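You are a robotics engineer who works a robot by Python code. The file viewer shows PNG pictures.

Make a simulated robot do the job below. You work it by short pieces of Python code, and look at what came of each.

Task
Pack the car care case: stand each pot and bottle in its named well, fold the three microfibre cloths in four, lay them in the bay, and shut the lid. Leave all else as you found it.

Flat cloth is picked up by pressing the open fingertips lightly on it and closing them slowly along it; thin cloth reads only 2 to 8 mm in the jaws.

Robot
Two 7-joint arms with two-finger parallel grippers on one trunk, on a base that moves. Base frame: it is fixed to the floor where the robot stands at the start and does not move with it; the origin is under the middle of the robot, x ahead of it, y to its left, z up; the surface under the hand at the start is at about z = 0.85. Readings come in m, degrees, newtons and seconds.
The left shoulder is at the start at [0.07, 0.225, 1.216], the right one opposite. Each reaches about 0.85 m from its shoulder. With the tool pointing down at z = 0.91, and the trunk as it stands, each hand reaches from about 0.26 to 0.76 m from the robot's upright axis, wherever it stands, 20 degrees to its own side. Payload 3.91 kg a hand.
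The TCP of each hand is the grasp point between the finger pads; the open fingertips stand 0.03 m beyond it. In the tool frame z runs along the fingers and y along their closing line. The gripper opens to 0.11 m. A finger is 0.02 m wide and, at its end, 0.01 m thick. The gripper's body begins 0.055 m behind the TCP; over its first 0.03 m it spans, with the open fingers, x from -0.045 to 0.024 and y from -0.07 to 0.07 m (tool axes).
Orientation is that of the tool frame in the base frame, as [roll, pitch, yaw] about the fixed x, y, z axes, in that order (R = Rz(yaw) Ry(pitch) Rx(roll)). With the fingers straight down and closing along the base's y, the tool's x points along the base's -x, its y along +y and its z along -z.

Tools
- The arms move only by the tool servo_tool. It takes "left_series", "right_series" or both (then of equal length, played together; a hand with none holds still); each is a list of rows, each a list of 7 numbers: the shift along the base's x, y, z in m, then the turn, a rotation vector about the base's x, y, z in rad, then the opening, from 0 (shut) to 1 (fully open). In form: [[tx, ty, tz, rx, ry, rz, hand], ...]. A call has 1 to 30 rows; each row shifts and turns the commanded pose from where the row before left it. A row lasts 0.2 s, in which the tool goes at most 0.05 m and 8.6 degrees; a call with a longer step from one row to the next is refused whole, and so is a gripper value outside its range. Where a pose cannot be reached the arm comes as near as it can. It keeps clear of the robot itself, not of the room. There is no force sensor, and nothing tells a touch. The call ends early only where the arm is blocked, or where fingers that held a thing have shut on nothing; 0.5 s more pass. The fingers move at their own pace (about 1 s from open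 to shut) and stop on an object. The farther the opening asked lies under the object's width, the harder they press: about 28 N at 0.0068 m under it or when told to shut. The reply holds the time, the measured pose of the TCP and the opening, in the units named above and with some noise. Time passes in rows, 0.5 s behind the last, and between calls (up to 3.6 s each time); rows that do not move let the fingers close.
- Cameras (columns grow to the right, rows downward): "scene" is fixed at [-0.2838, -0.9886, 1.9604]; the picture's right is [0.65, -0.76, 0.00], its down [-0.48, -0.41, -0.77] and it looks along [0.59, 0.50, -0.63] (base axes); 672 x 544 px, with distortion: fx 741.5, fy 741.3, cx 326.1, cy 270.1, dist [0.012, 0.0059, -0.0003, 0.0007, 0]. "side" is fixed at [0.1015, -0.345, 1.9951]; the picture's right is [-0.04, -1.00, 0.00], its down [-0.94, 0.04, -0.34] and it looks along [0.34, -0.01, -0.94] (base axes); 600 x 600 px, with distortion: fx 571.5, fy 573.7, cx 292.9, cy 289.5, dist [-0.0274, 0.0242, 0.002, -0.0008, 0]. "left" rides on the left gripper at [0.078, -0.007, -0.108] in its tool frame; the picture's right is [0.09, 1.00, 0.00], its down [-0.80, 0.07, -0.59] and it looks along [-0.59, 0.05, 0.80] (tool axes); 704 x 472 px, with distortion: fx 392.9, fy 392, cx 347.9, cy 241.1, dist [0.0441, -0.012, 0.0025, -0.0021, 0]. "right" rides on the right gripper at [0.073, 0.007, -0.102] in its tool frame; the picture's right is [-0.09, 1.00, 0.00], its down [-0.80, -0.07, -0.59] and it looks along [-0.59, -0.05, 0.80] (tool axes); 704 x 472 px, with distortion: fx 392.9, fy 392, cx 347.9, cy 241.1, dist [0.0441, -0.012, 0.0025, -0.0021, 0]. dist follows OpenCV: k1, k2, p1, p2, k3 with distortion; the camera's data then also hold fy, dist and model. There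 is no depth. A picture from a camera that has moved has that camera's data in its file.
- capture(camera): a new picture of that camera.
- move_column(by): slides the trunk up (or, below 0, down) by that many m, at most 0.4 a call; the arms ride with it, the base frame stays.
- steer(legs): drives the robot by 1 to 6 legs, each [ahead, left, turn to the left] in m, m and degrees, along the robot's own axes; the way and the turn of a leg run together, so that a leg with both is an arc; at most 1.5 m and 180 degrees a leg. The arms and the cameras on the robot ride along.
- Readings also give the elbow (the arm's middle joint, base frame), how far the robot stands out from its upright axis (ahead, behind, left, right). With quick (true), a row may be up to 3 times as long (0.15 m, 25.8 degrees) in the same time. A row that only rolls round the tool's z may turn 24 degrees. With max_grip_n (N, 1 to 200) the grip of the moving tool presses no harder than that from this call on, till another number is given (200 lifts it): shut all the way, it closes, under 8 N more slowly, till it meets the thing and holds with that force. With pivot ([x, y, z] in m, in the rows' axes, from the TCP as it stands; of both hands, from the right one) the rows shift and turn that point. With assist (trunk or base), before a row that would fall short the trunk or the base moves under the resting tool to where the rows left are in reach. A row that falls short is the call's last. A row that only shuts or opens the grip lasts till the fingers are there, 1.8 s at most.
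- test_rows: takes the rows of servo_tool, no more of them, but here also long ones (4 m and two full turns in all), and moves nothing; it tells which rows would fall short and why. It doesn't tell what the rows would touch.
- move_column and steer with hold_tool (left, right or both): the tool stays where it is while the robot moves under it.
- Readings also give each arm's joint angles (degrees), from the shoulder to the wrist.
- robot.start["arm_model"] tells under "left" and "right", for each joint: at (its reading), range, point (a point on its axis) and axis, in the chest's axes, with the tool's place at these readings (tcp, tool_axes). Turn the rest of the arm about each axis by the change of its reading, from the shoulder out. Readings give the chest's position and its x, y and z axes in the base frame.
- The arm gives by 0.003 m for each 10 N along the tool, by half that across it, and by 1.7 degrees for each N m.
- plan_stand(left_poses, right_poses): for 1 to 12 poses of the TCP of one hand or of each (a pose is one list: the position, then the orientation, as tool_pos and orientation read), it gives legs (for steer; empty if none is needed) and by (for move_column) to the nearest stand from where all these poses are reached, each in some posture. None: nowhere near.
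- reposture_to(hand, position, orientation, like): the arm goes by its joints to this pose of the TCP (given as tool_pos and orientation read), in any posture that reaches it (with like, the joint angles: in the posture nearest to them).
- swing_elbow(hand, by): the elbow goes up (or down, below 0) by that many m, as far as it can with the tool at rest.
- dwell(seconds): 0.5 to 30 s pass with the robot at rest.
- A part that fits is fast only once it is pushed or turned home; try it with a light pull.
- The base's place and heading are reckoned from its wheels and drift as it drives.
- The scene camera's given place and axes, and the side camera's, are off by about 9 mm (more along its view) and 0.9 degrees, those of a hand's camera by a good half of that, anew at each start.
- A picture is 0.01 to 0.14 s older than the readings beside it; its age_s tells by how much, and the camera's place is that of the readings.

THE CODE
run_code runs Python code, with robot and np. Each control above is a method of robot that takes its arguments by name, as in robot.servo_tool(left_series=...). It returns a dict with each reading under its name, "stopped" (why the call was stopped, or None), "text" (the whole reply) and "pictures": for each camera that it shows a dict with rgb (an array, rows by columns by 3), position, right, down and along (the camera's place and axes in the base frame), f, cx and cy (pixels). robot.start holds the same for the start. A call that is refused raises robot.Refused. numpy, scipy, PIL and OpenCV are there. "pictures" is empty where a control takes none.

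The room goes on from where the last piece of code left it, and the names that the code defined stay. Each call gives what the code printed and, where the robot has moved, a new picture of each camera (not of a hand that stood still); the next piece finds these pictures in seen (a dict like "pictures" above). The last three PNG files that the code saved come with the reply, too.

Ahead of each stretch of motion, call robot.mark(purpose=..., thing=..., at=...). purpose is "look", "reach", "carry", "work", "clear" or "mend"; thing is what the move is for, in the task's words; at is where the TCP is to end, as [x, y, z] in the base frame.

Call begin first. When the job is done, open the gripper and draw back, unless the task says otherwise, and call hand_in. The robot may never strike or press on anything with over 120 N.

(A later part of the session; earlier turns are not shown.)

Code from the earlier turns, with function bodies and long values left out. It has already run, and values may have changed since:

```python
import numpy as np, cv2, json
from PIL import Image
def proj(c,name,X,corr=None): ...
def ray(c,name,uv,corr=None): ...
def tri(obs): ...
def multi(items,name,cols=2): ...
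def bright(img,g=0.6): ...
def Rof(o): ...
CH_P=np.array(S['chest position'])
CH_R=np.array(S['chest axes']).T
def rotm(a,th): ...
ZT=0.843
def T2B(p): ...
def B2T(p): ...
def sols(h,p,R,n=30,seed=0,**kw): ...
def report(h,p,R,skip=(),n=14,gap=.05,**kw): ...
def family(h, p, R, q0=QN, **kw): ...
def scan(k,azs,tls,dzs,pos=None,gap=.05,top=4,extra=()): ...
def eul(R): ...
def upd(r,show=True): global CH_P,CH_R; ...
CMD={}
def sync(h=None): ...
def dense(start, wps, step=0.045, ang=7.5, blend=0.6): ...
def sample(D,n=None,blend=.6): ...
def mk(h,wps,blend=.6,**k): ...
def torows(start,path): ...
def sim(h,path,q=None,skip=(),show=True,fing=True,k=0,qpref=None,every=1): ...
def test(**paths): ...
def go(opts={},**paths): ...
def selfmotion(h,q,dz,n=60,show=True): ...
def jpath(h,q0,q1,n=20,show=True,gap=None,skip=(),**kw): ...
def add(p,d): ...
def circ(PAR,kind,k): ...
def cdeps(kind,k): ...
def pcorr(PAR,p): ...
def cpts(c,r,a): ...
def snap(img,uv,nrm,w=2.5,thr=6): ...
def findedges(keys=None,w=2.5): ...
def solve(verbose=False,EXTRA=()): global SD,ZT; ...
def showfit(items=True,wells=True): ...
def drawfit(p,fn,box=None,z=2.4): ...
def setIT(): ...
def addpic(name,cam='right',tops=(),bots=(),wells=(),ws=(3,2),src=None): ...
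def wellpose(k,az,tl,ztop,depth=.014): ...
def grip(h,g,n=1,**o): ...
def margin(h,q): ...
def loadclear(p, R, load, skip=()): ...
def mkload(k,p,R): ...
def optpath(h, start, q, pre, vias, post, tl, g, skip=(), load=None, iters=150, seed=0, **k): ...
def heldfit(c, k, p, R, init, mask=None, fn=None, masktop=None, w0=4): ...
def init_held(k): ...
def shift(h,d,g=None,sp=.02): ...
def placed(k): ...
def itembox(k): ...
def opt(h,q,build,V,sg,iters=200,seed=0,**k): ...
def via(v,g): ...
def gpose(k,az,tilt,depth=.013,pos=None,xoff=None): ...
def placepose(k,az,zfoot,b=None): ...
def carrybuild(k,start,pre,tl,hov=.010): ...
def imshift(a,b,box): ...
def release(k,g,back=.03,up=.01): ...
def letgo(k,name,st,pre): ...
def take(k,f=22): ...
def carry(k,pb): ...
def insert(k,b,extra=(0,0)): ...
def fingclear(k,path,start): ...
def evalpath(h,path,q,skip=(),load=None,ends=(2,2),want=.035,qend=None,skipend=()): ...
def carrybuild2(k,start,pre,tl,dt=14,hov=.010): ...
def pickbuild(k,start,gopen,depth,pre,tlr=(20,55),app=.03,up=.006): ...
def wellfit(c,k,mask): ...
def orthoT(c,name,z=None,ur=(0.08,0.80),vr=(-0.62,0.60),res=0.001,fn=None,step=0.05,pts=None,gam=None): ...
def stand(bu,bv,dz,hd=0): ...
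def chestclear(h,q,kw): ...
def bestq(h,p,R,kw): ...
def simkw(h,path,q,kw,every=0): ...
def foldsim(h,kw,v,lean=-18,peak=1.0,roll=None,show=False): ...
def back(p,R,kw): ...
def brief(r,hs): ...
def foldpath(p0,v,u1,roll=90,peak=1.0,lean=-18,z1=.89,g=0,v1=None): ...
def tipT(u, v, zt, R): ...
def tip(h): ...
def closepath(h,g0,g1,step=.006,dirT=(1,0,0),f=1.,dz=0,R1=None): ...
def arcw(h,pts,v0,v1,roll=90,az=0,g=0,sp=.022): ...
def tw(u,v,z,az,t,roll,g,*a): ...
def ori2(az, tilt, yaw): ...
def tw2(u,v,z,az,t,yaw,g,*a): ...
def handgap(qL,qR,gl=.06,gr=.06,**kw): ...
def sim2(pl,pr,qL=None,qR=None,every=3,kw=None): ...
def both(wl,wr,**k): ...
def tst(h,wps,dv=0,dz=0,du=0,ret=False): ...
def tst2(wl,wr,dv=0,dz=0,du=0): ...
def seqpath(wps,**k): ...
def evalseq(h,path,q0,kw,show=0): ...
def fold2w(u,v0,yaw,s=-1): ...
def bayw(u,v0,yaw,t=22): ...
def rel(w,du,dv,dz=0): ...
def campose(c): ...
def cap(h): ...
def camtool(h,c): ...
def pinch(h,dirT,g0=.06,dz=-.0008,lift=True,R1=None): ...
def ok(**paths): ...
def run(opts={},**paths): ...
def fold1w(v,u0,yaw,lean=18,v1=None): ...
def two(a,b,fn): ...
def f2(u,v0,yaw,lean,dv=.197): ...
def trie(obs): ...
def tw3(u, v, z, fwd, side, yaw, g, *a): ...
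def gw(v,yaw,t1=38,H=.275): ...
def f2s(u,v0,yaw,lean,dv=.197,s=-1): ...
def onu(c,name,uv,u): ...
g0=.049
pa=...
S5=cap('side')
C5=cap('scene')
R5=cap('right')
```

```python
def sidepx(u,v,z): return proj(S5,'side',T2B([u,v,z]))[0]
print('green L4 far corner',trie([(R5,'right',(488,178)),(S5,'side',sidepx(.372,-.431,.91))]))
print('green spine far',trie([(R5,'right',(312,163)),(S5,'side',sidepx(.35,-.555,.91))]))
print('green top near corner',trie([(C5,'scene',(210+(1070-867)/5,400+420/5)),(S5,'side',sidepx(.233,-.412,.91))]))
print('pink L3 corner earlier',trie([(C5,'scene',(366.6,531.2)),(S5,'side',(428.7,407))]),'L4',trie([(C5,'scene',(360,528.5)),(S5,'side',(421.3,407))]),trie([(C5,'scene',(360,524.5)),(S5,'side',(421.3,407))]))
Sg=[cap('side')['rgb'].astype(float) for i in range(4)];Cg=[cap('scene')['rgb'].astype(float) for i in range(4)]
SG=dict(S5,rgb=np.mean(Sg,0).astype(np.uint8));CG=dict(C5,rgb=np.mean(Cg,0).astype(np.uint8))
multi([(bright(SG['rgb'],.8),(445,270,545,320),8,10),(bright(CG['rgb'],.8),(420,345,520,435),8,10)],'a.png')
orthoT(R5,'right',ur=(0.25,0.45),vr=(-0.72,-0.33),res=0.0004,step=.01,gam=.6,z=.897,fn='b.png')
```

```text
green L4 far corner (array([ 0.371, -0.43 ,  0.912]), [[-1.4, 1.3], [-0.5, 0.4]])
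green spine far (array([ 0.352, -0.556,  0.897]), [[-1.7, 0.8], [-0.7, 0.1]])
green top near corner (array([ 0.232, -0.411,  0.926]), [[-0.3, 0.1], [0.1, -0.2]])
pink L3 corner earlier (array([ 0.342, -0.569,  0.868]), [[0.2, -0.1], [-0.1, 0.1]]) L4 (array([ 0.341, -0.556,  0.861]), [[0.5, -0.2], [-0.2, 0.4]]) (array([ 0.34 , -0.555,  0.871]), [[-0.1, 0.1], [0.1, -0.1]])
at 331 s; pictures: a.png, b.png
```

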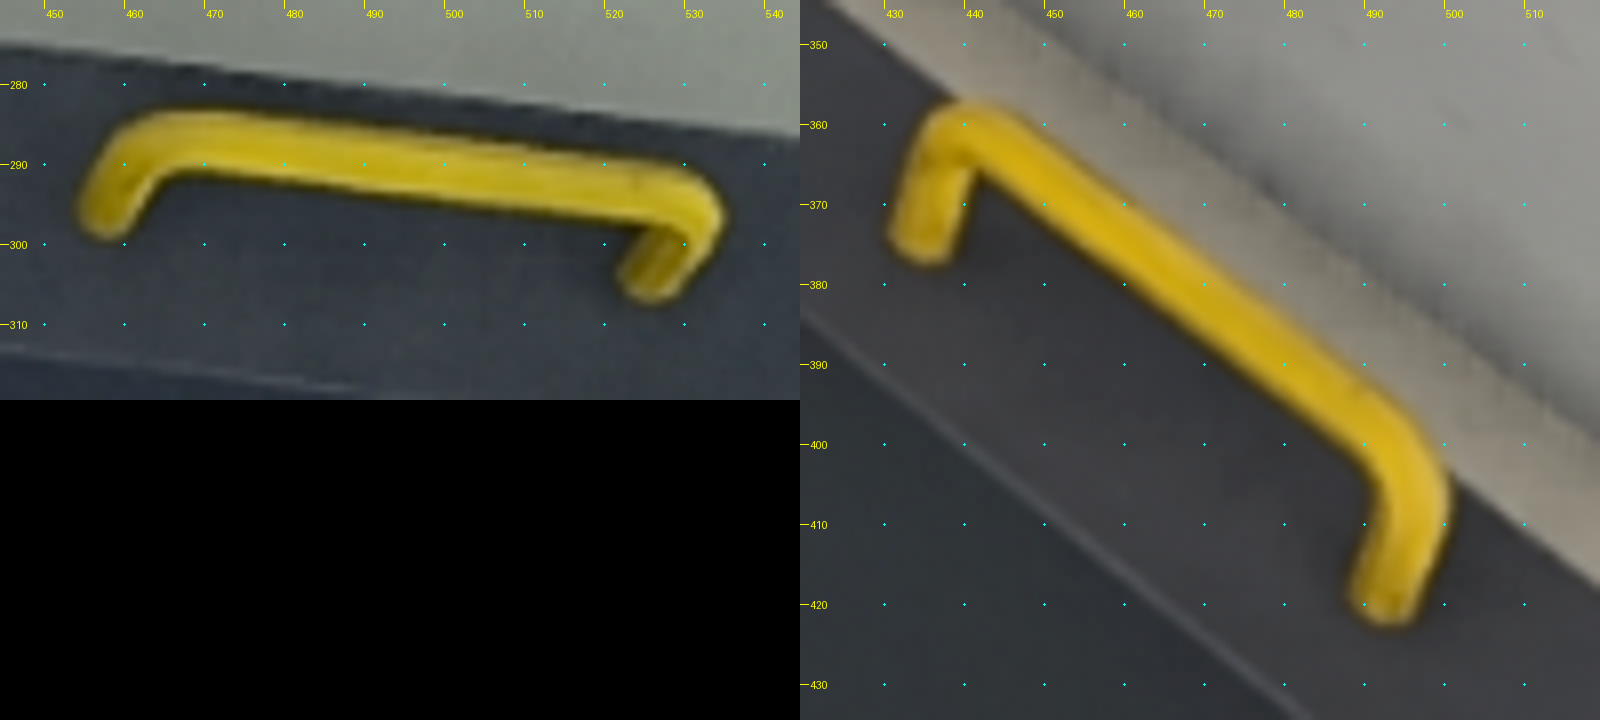

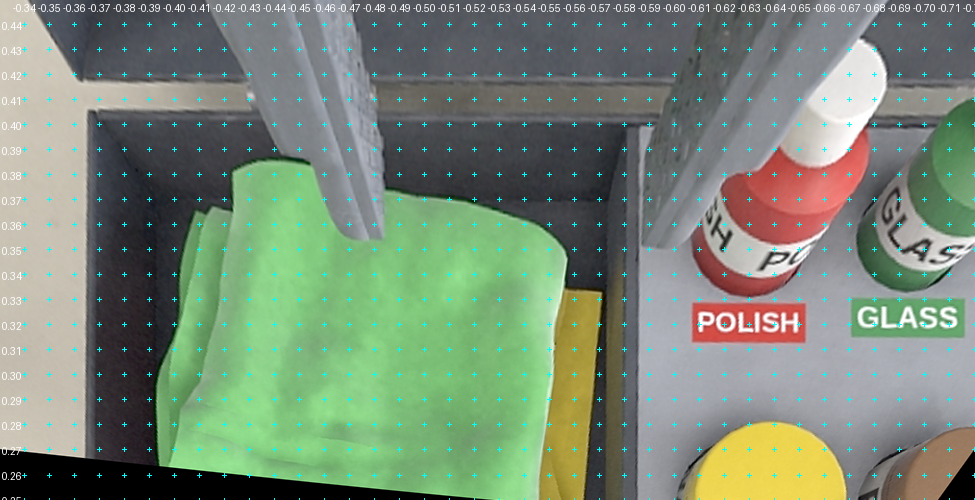

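```python
def plane(c,n,a,b):
    t,d=ray(c,n,[a,b]);nn=np.cross(d[0],d[1]);nn/=np.linalg.norm(nn);return nn,nn@t
f1=B2T(tri([(SG,'side',(457.7,296.3)),(CG,'scene',(434.5,374.5))]));f2_=B2T(tri([(SG,'side',(525.8,304)),(CG,'scene',(492.3,419.5))]));print(f1.round(4),f2_.round(4))
n1,d1=plane(SG,'side',(470,287.2),(520,293));n2,d2=plane(CG,'scene',(450,367.3),(485,392.8))
for v in (-.58,-.608,-.64):
    X=np.linalg.solve(np.array([n1,n2,T2B([0,1,0])]),[d1,d2,v]);print(B2T(X).round(4))
print('bar dia',7.3/571.5*np.linalg.norm(X-np.array(SG['position'])))
bar=B2T(np.linalg.solve(np.array([n1,n2,T2B([0,1,0])]),[d1,d2,-.608]))
rb=np.array([bar[0]-.4115,bar[2]-.898]);print('radius',np.linalg.norm(rb),'closed at',rotm([0,1.,0],np.radians(-99.8))@[rb[0],0,rb[1]])
```

```text
[ 0.4841 -0.5539  1.1233] [ 0.4839 -0.6641  1.1235]
[ 0.4915 -0.58    1.1508]
[ 0.4908 -0.608   1.1523]
[ 0.4901 -0.64    1.1541]
bar dia 0.012240457973612343
radius 0.26642058740915536 closed at [-0.2641  0.      0.0349]
at 331 s; pictures: none, as the robot has not moved
```

```python
HB=np.array([.410,.898]);bar0=np.array([.489,1.153]);VB=-.6065
def barat(a):
    a=np.radians(a);c,s=np.cos(a),np.sin(a);d=bar0-HB;return HB+np.array([c*d[0]-s*d[1],s*d[0]+c*d[1]])
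def lidpose(a,t,g,back=0):
    b=barat(a);R=ori2(0,t,-90);return (T2B([b[0],VB,b[1]])-R[:,2]*(.018+back),R,g)
gA=.028/.11
for t in [36,42]:
    pa=mk('right',[tw2(.315,-.56,.25,0,22,-35,.45),tw2(.385,-.595,.345,0,t,-75,.33),lidpose(0,t,gA,.055),lidpose(0,t,gA,.03)+(.015,)])
    print(t,len(pa),ok(right=pa));w,q=sim('right',pa,every=3)
    arc=[lidpose(a,t+(41-t)*a/100,0) for a in np.linspace(0,101,11)]
    print(tst2([list(CMD['left'])],[pa[4],pa[9],pa[-1]]+arc),evalseq('right',seqpath(arc),q,dict(chp=CH_P,chR=CH_R)))
```

```text
36 17 (True, 'every row is in reach')
0 [ 0.288 -0.535  1.032] [  90   93 -107   80  -64    8   77] elb [-0.02 -0.46  1.37] (0.069, 'red', 'finger') 
3 [ 0.297 -0.548  1.083] [  94   98 -101   84  -67    5   57] elb [-0.05 -0.45  1.37] (0.101, 'red', 'finger') 
6 [ 0.312 -0.564  1.138] [ 97 101 -94  84 -69   5  34] elb [-0.06 -0.45  1.37] (0.102, 'lidfront', 'finger') 
9 [ 0.345 -0.583  1.186] [ 98  98 -89  79 -69   6  11] elb [-0.05 -0.45  1.37] (0.083, 'lidfront', 'finger') 
12 [ 0.405 -0.6    1.215] [ 98  88 -87  64 -67  10 -14] elb [ 0.01 -0.45  1.38] (0.065, 'handle', 'finger') 
15 [ 0.459 -0.606  1.194] [ 95  76 -89  49 -63  13 -24] elb [ 0.07 -0.44  1.39] (0.02, 'handle', 'finger') 
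16 [ 0.461 -0.606  1.192] [ 95  76 -90  49 -62  14 -24] elb [ 0.07 -0.44  1.39] (0.018, 'handle', 'finger') 
every row is in reach ('m7(j3) q2 76 q4 49 e0', array([ 105.2774,  124.0458, -139.358 ,   76.9705,  -20.6997,   26.6497,  -36.415 ]))
42 17 (True, 'every row is in reach')
0 [ 0.288 -0.535  1.032] [  91   93 -107   80  -64    8   77] elb [-0.02 -0.46  1.37] (0.069, 'red', 'finger') 
3 [ 0.297 -0.549  1.084] [  94   98 -101   84  -67    5   56] elb [-0.05 -0.45  1.37] (0.102, 'red', 'finger') 
6 [ 0.312 -0.565  1.139] [ 97 101 -95  85 -68   5  33] elb [-0.06 -0.45  1.37] (0.102, 'lidfront', 'finger') 
9 [ 0.343 -0.582  1.185] [ 98 102 -91  83 -63   7  12] elb [-0.07 -0.45  1.37] (0.085, 'lidfront', 'finger') 
12 [ 0.398 -0.6    1.212] [ 97  94 -89  72 -58  13 -11] elb [-0.03 -0.46  1.38] (0.069, 'handle', 'finger') 
15 [ 0.455 -0.606  1.19 ] [ 94  83 -92  58 -53  16 -19] elb [ 0.03 -0.45  1.38] (0.02, 'handle', 'finger') 
16 [ 0.457 -0.606  1.189] [ 94  82 -92  58 -52  16 -19] elb [ 0.04 -0.45  1.38] (0.018, 'handle', 'finger') 
every row is in reach ('m7(j3) q2 81 q4 57 e0', array([ 105.3485,  124.0782, -139.2936,   76.9721,  -20.8966,   26.5768,  -36.5155]))
at 331 s; pictures: scene, side
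```

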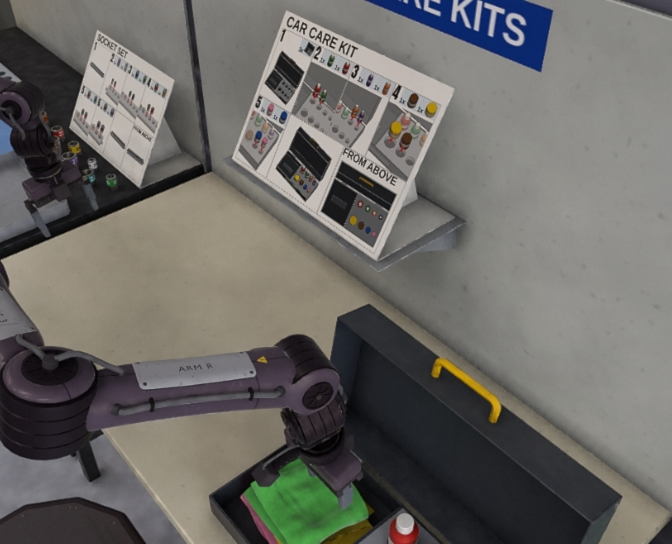

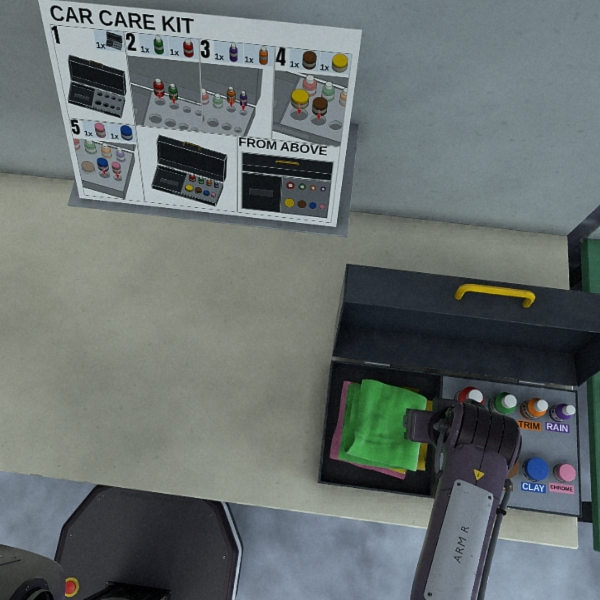

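```python
print(tip('right'),tip('left'),HB,bar0,VB,gA)
from PIL import Image
for n in ['scene','side','right']:
    c=cap(n)
    Image.fromarray(c['rgb']).save(f'now_{n}.png')
```

```text
[ 0.2918 -0.5335  0.1511] [0.3096 0.369  0.1303] [0.41  0.898] [0.489 1.153] -0.6065 0.2545454545454546
at 331 s; pictures: now_scene.png, now_side.png, now_right.png
```

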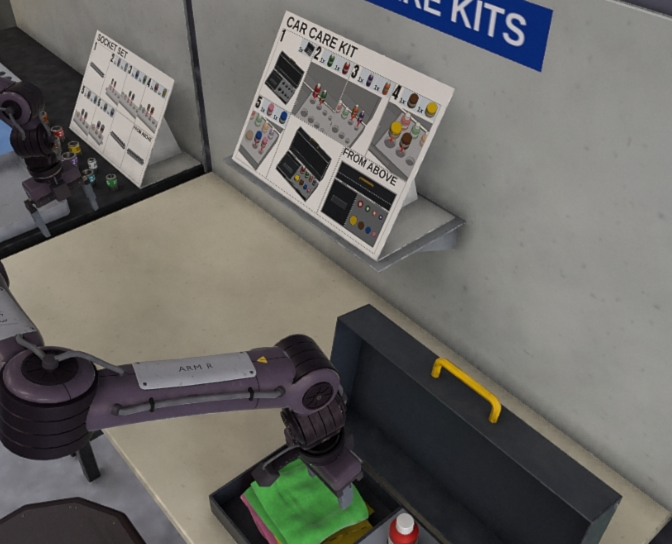

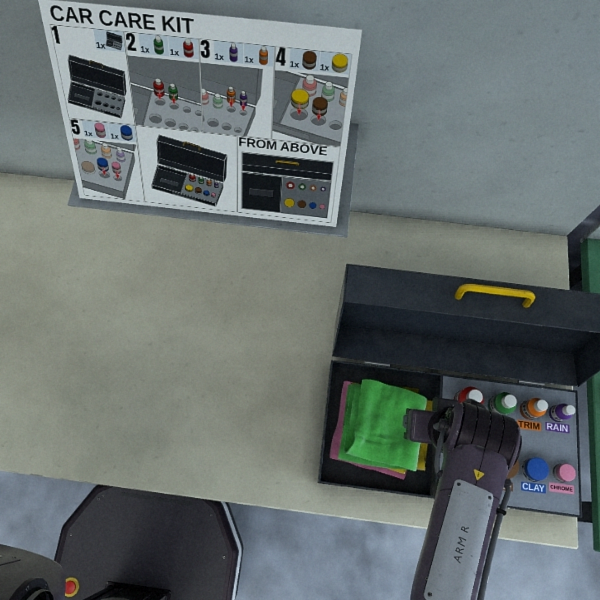

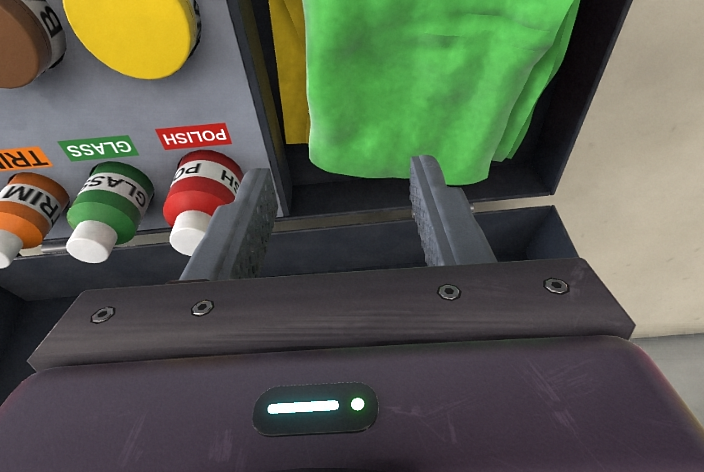

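```python
t=37
pa=mk('right',[tw2(.315,-.56,.25,0,22,-35,.45),tw2(.385,-.595,.345,0,t,-75,.33),lidpose(0,t,gA,.055),lidpose(0,t,gA,.03)+(.015,)])
print(len(pa),ok(right=pa))
robot.mark(purpose='reach',thing='lid',at=[float(x) for x in lidpose(0,t,gA)[0]])
r=run(right=pa)
print(r['text'])
```

```text
17 (True, 'every row is in reach')
right T [ 0.4605 -0.6067  1.1916] err mm [ 0.3 -0.2  0.3] deg 0.2 gap 0.0288 q [ 94  78 -88  53 -61  13 -23] elb [ 0.06 -0.45  1.38]
t 334.9 chest [-0.0722, 0.0818, 1.3767] stopped None
right tip [ 0.4785 -0.6068  0.3184]
time: 334.9
left_tool_pos: [0.3626, 0.3134, 1.0092]
left_orientation: [171.9, 0.0, 80.3]
left_finger_gap: 0.1088
left_joint angles: [98.5, 71.8, -122.2, 120.1, -61.6, -15.4, 44.7]
left_elbow: [0.188, 0.55, 1.383]
right_tool_pos: [0.354, -0.6744, 1.1916]
right_orientation: [-143.0, -0.1, -99.7]
right_finger_gap: 0.0288
right_joint angles: [93.8, 78.3, -87.8, 52.7, -61.2, 12.6, -22.8]
right_elbow: [-0.018, -0.449, 1.383]
right joints allow a turn about the tool's z of: [200.0, -160.0]
trunk travel left (down, up): [-0.871, 0.069]
robot x, y, heading: [-0.0726, 0.0872, -10.0]
stands out: [0.59, 0.26, 0.58, 0.78]
chest position: [-0.0722, 0.0818, 1.3767]
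chest axes: [[0.9848, -0.1735, -0.0035], [0.1735, 0.9848, 0.0011], [0.0033, -0.0017, 1.0]]
at 335 s; pictures: scene, right, side
```

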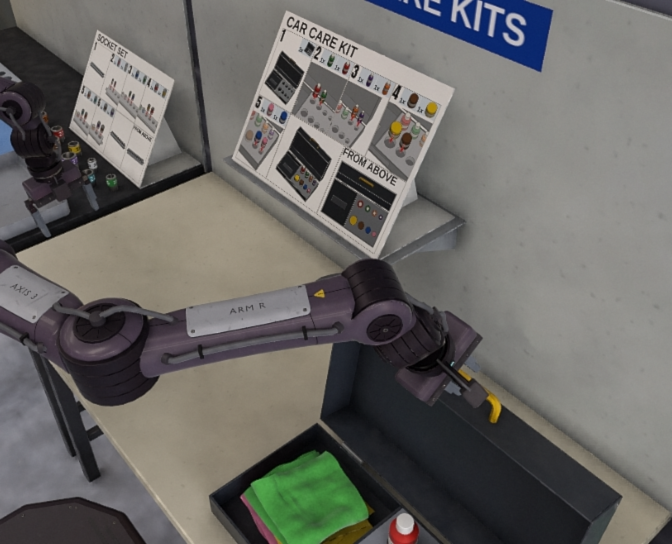

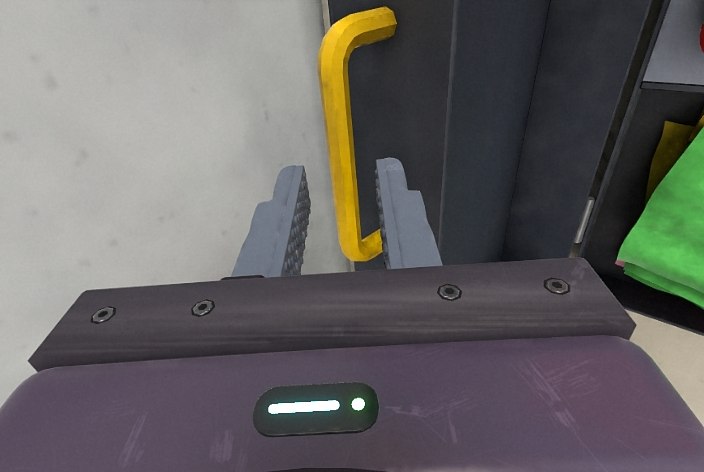

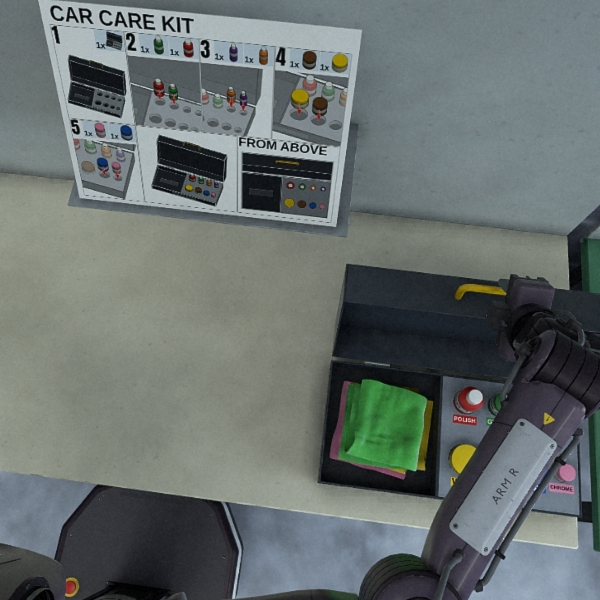

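```python
c=seen['right']
import cv2
im=c['rgb'].copy()
for dv in np.linspace(-.05,.05,11):
    for du,dz,col in [(0,0,(255,0,0)),(.006*np.cos(np.radians(37)),.006*np.sin(np.radians(37)),(0,0,255)),(-.006*np.cos(np.radians(37)),-.006*np.sin(np.radians(37)),(0,0,255))]:
        p=T2B([bar0[0]+du,VB+dv,bar0[1]+dz])
        try: q=proj(c,p)
        except Exception as e:
            q=proj(c,'right',p)
        q=np.ravel(q)
        cv2.circle(im,(int(round(q[0])),int(round(q[1]))),1,col,-1)
Image.fromarray(im[0:330,200:520]).resize((960,990),Image.LANCZOS).save('chk.png')
```

```text
at 335 s; pictures: chk.png
```

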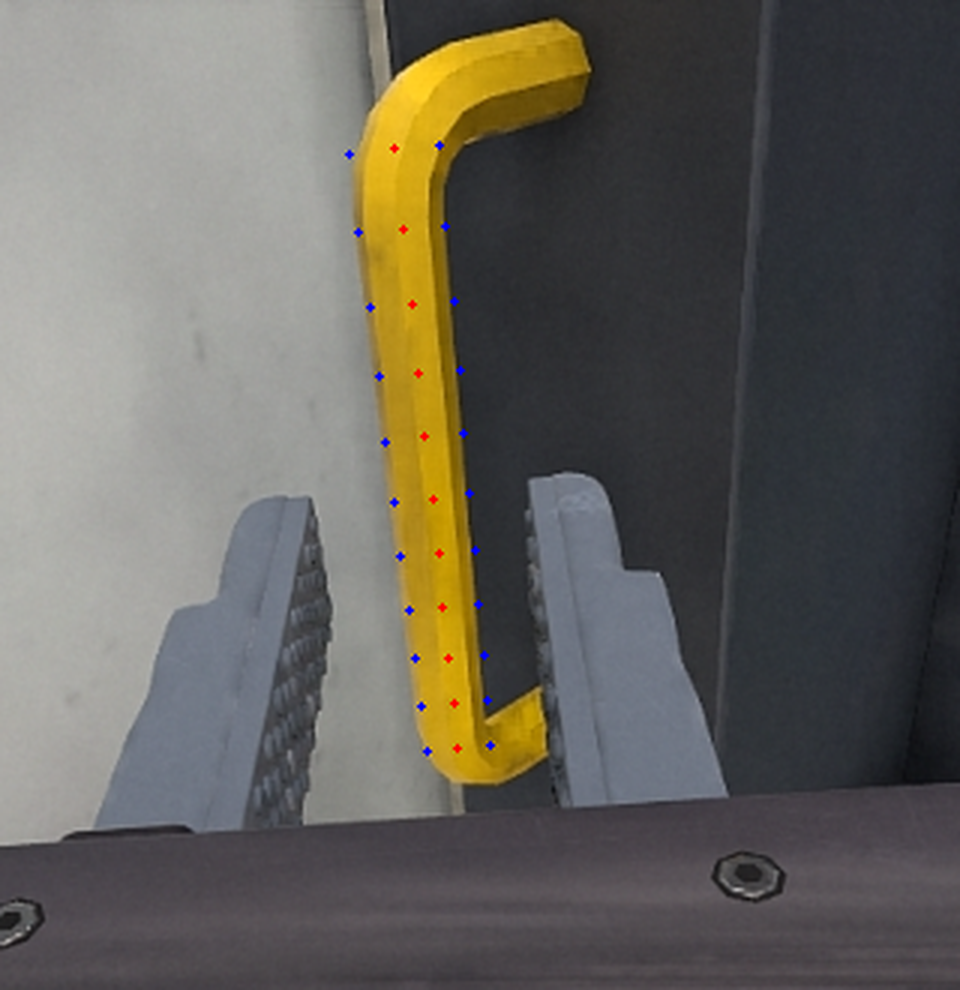

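```python
gB=.0100/.11
pa=mk('right',[lidpose(0,t,gA)+(.015,)])
print(len(pa))
last=pa[-1]
pa=list(pa)+[(last[0],last[1],gB)]
r=run(right=pa)
```

```text
5
right T [ 0.4782 -0.6074  1.1681] err mm [ 0.  -0.9  0.7] deg 0.1 gap 0.0118 q [ 90  74 -89  47 -58  15 -23] elb [ 0.08 -0.44  1.38]
t 336.9 chest [-0.0722, 0.0819, 1.3767] stopped None
right tip [ 0.4963 -0.6074  0.2949]
at 337 s; pictures: scene, right, side
```

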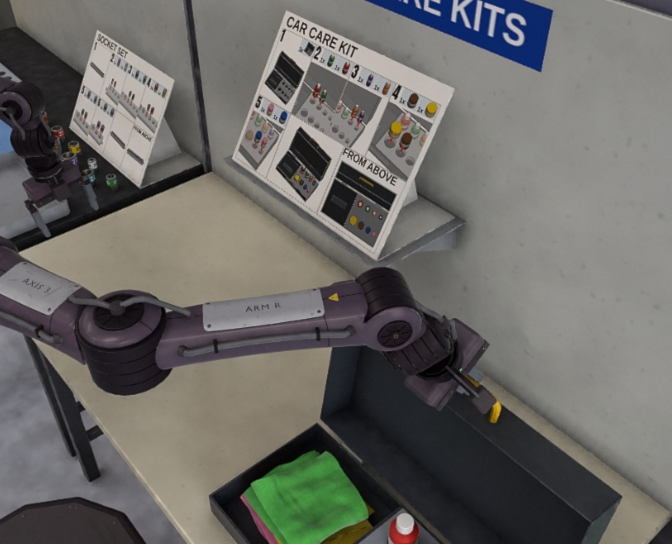

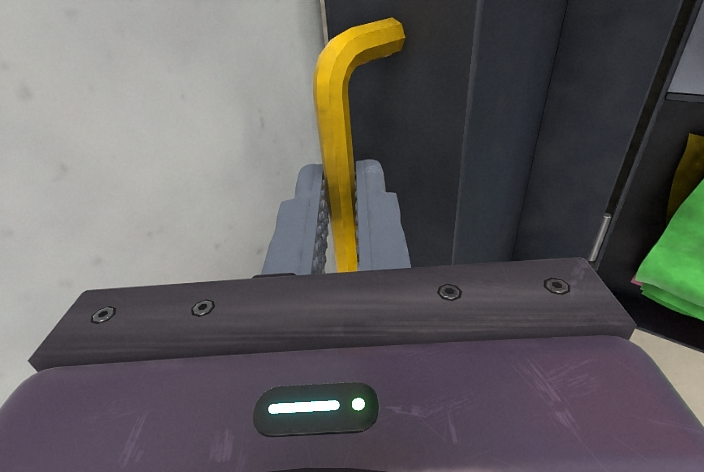

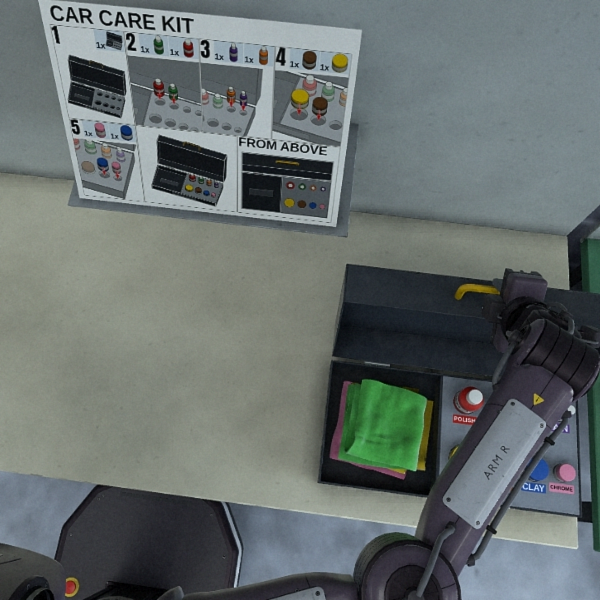

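```python
def tl(a): return 37+4*min(max(a/90,0),1)
def arc(a0,a1,n):
    s=np.linspace(0,1,n+1)[1:]
    # trapezoid-like ease
    w=np.minimum(np.minimum(np.arange(1,n+1),np.arange(n,0,-1)),4.0); s=np.cumsum(w)/w.sum()
    return [lidpose(a0+(a1-a0)*x,tl(a0+(a1-a0)*x),gB) for x in s]
pa=arc(0,70,20)
print(ok(right=pa), max(np.linalg.norm(a[0]-b[0]) for a,b in zip(pa[:-1],pa[1:])))
robot.mark(purpose='work',thing='lid',at=[float(x) for x in lidpose(100,41,gB)[0]])
r=run(right=pa)
```

```text
(True, 'every row is in reach') 0.019238617649170557
right T [ 0.1849 -0.6059  1.0736] err mm [-0.9  0.6  0.4] deg 0.2 gap 0.0118 q [  95  127 -109   91  -42   20  -32] elb [-0.19 -0.41  1.35]
t 341.2 chest [-0.0747, 0.0829, 1.3748] stopped None
right tip [ 0.2043 -0.6059  0.2014]
at 341 s; pictures: scene, right, side
```

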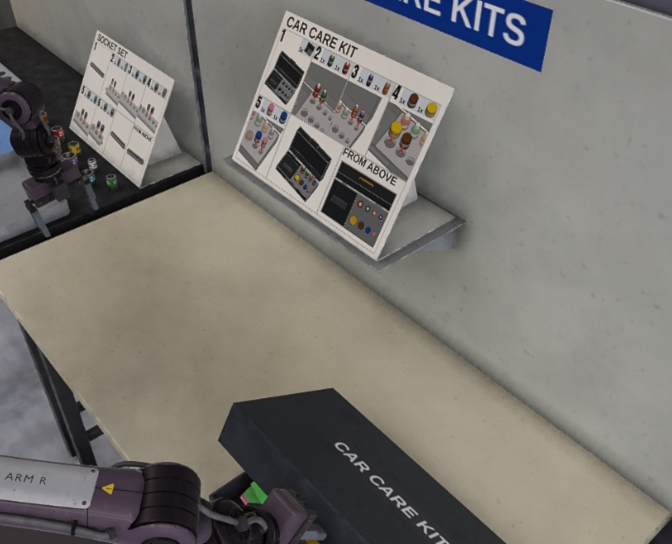

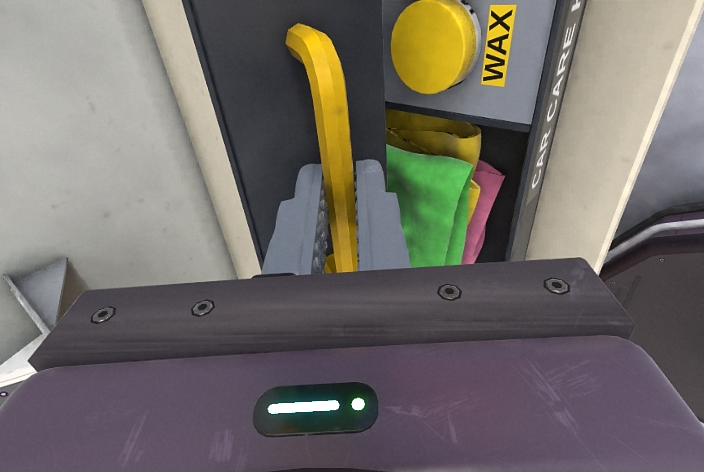

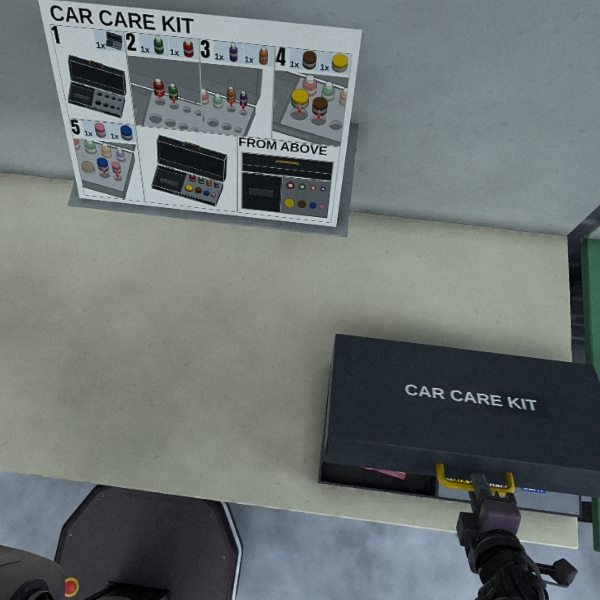

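```python
pa=arc(70,97,11)
r=run(right=pa)
c=seen['right'];Image.fromarray(bright(c['rgb']) if callable(globals().get('bright')) else c['rgb']).resize((1408,944),Image.LANCZOS).save('chk.png')
```

```text
right T [ 0.1349 -0.606   0.9598] err mm [-0.6  0.5  0.9] deg 0.2 gap 0.0118 q [ 105  128 -133   80  -28   24  -40] elb [-0.19 -0.4   1.32]
t 343.9 chest [-0.0748, 0.0827, 1.3764] stopped None
right tip [ 0.1545 -0.606   0.0879]
at 344 s; pictures: scene, right, side, chk.png
```

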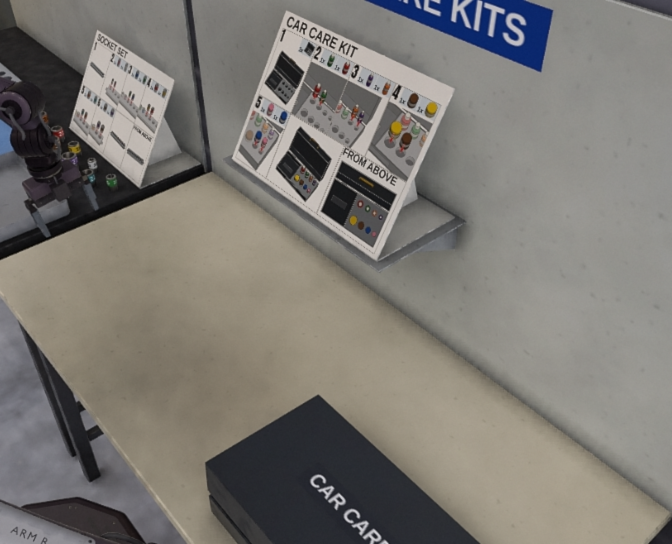

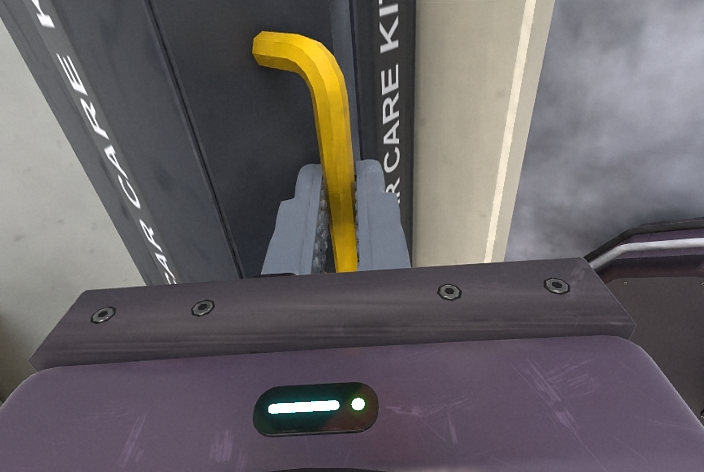

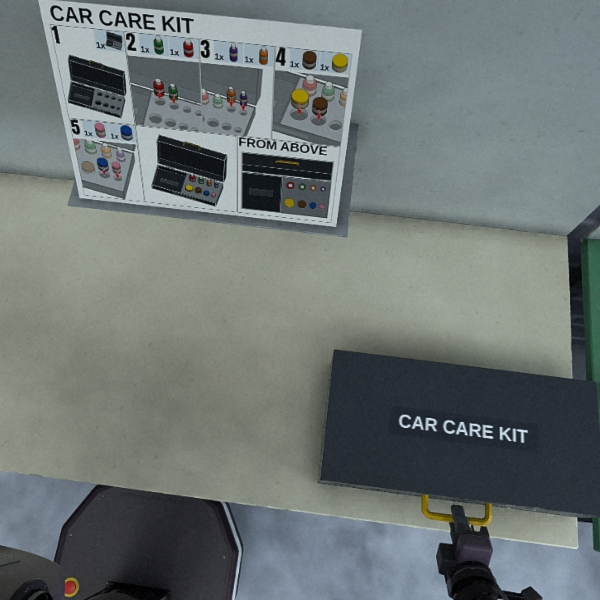

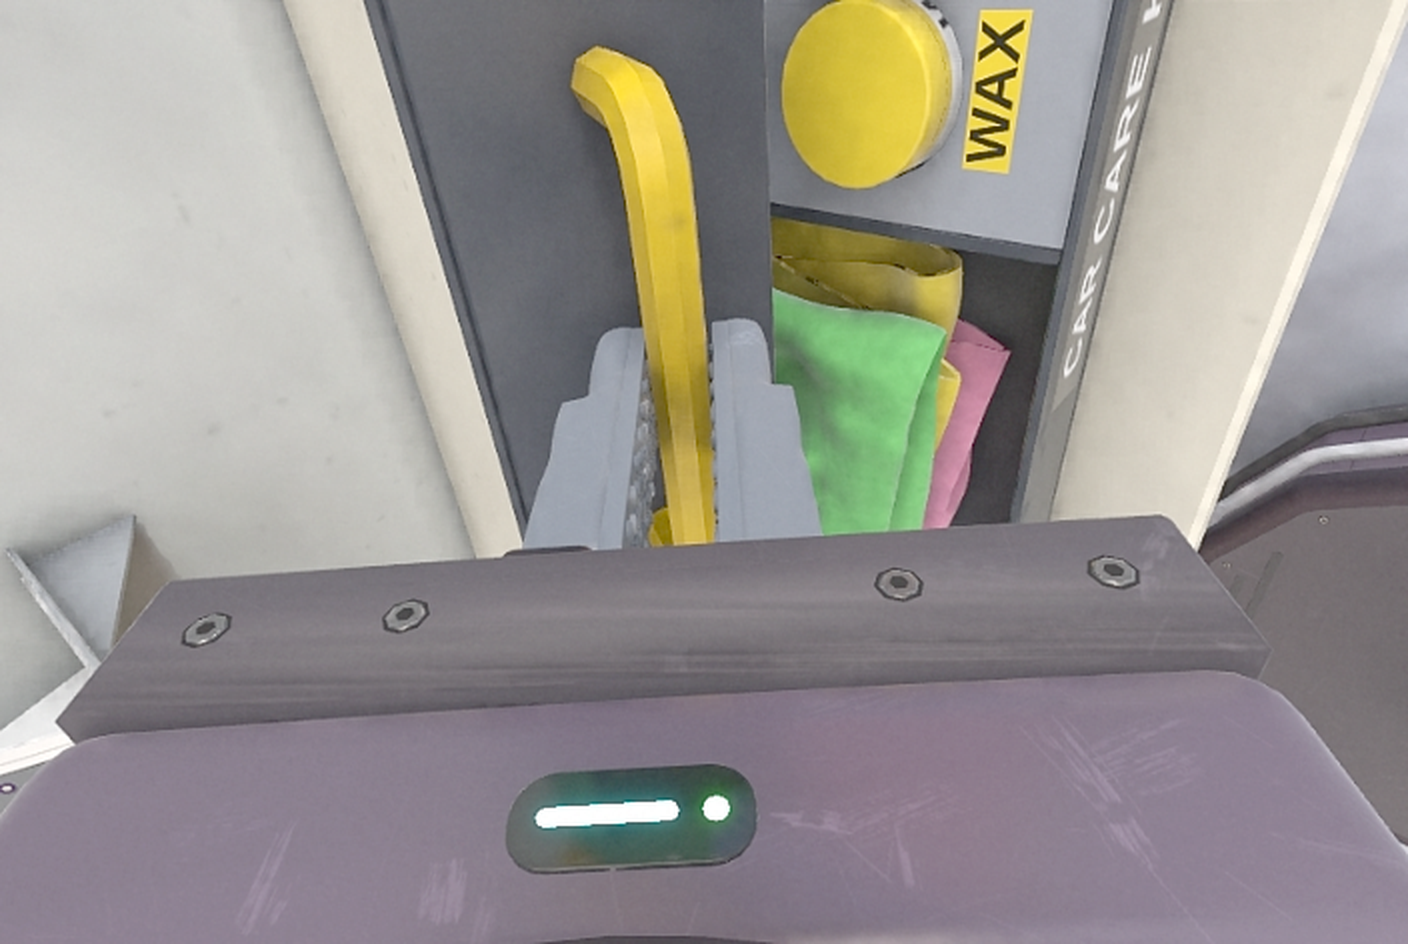

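```python
c=cap('right');s=cap('scene')
a=Image.fromarray(bright(c['rgb'])[0:280,230:450]).resize((770,980),Image.LANCZOS)
b=Image.fromarray(bright(s['rgb'])[440:544,190:290]).resize((800,832),Image.LANCZOS)
W=Image.new('RGB',(1570,980));W.paste(a,(0,0));W.paste(b,(770,0));W.save('chk.png')
print(barat(97),barat(99.8),barat(101))
```

```text
[0.1473 0.9453] [0.1453 0.9324] [0.1446 0.9269]
at 344 s; pictures: chk.png
```

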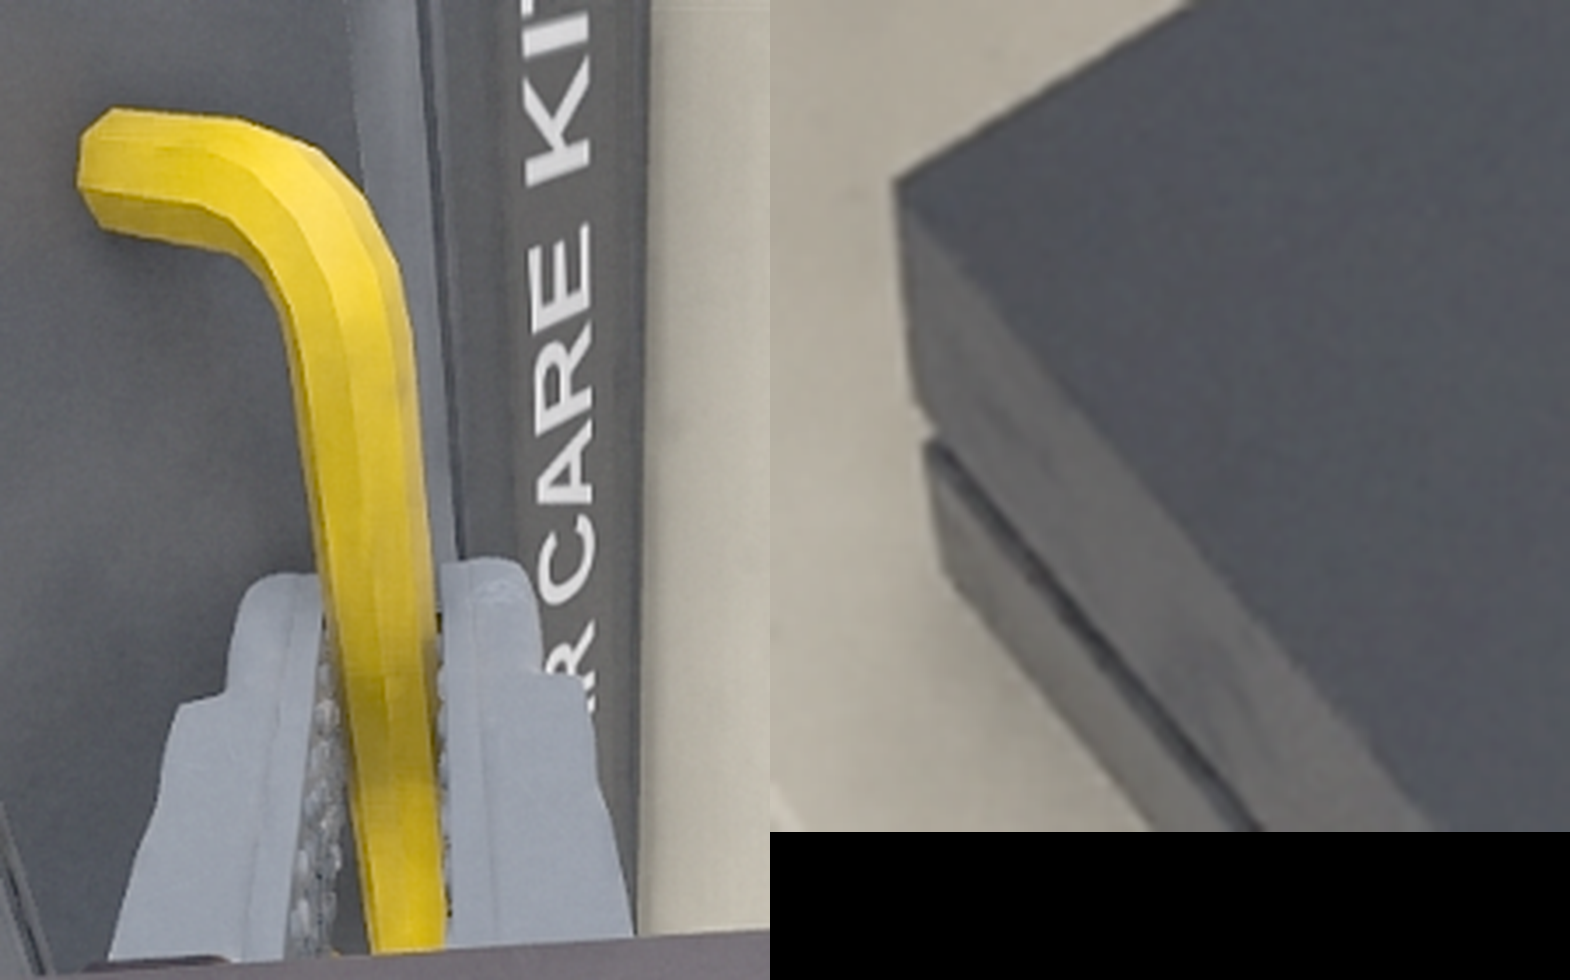

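```python
pa=[lidpose(a,41,gB) for a in (98,99,99.8,100.5,101)]
r=run(right=pa)
c=cap('right');s=cap('scene')
a=Image.fromarray(bright(c['rgb'])[0:280,230:450]).resize((770,980),Image.LANCZOS)
b=Image.fromarray(bright(s['rgb'])[440:544,190:290]).resize((800,832),Image.LANCZOS)
W=Image.new('RGB',(1570,980));W.paste(a,(0,0));W.paste(b,(770,0));W.save('chk.png')
```

```text
right T [ 0.1328 -0.6059  0.9454] err mm [0.  0.6 4.9] deg 0.5 gap 0.0118 q [ 108  127 -137   78  -26   25  -40] elb [-0.18 -0.4   1.31]
t 345.2 chest [-0.0751, 0.0841, 1.3764] stopped None
right tip [ 0.1527 -0.6061  0.0736]
at 345 s; pictures: scene, right, side, chk.png
```

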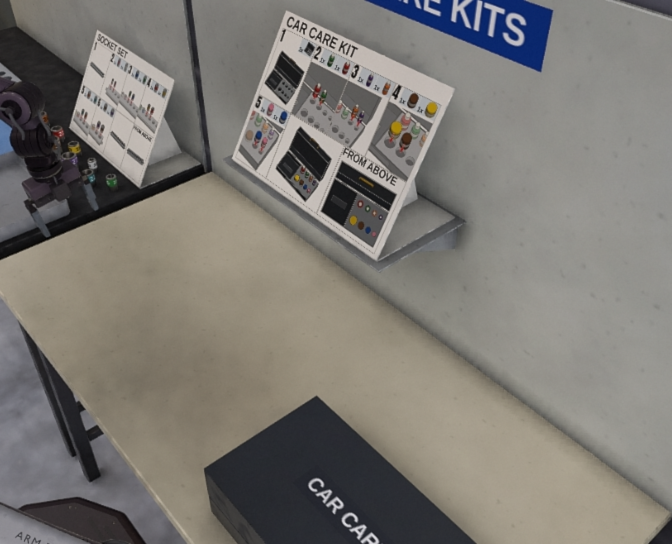

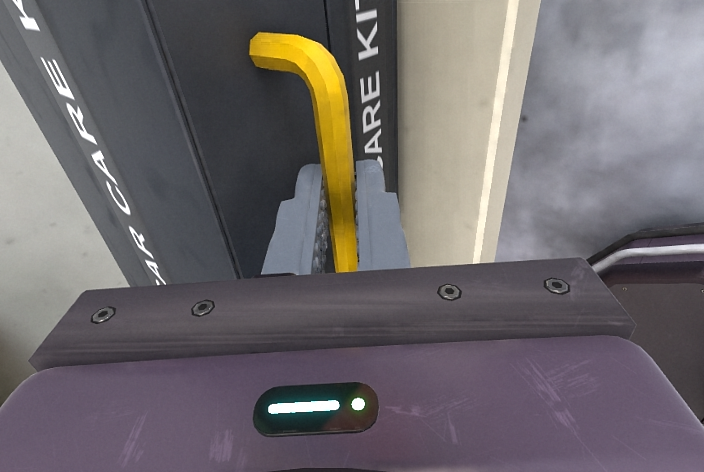

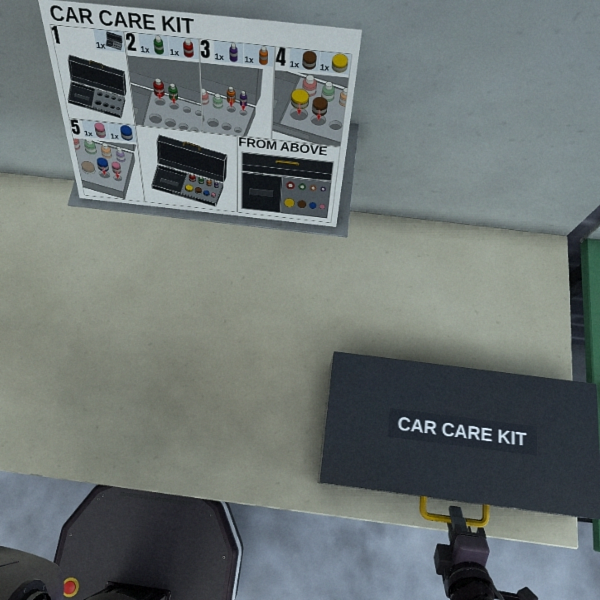

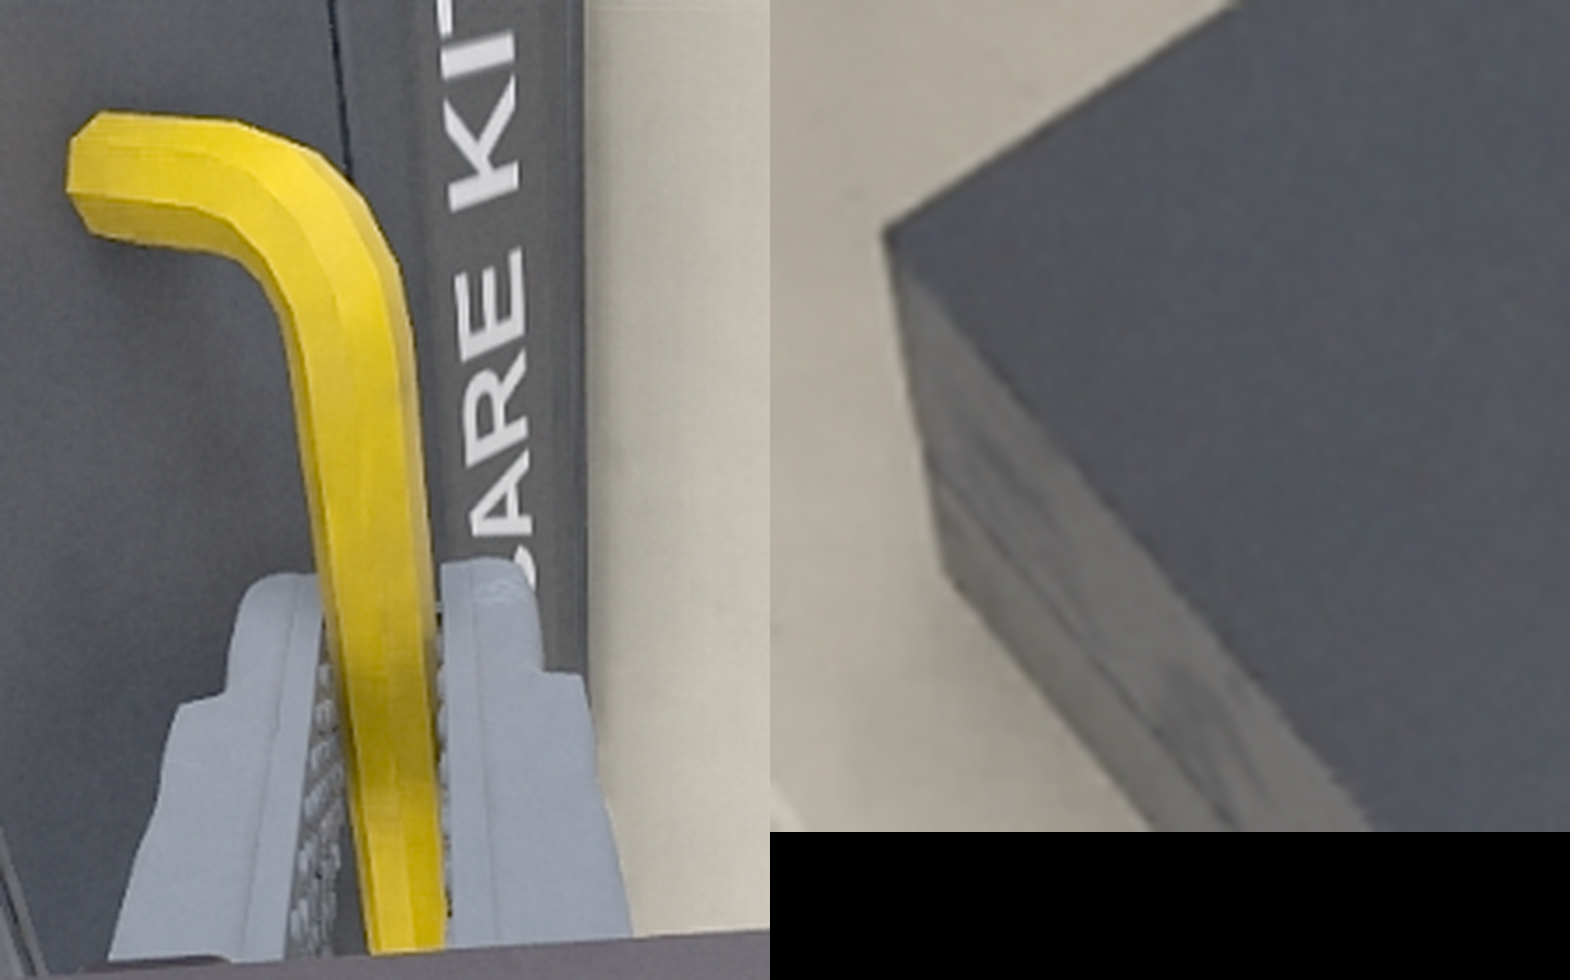

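```python
gC=.026/.11
p1=[lidpose(100.1,41,gB),lidpose(100.1,41,gC)]
st=list(p1[-1])
endp=tw2(.105,-.6065,.215,0,36,-90,1.0)
p2=sample(dense(st,[lidpose(100.1,41,gC,.035)+(.014,),lidpose(100.1,41,.40,.07),endp]),blend=.4)
pa=p1+list(p2)
for p,R,g in pa: print((B2T(p+R[:,2]*.03)-[0,0,ZT]).round(3),round(g*.11,3))
print(ok(right=pa))
```

```text
[ 0.153 -0.606  0.073] 0.01
[ 0.153 -0.606  0.073] 0.026
[ 0.15  -0.607  0.076] 0.026
[ 0.142 -0.606  0.085] 0.026
[ 0.132 -0.606  0.097] 0.026
[ 0.114 -0.606  0.122] 0.041
[ 0.106 -0.606  0.163] 0.072
[ 0.105 -0.606  0.203] 0.104
[ 0.105 -0.606  0.215] 0.11
(True, 'every row is in reach')
at 345 s; pictures: scene, side
```

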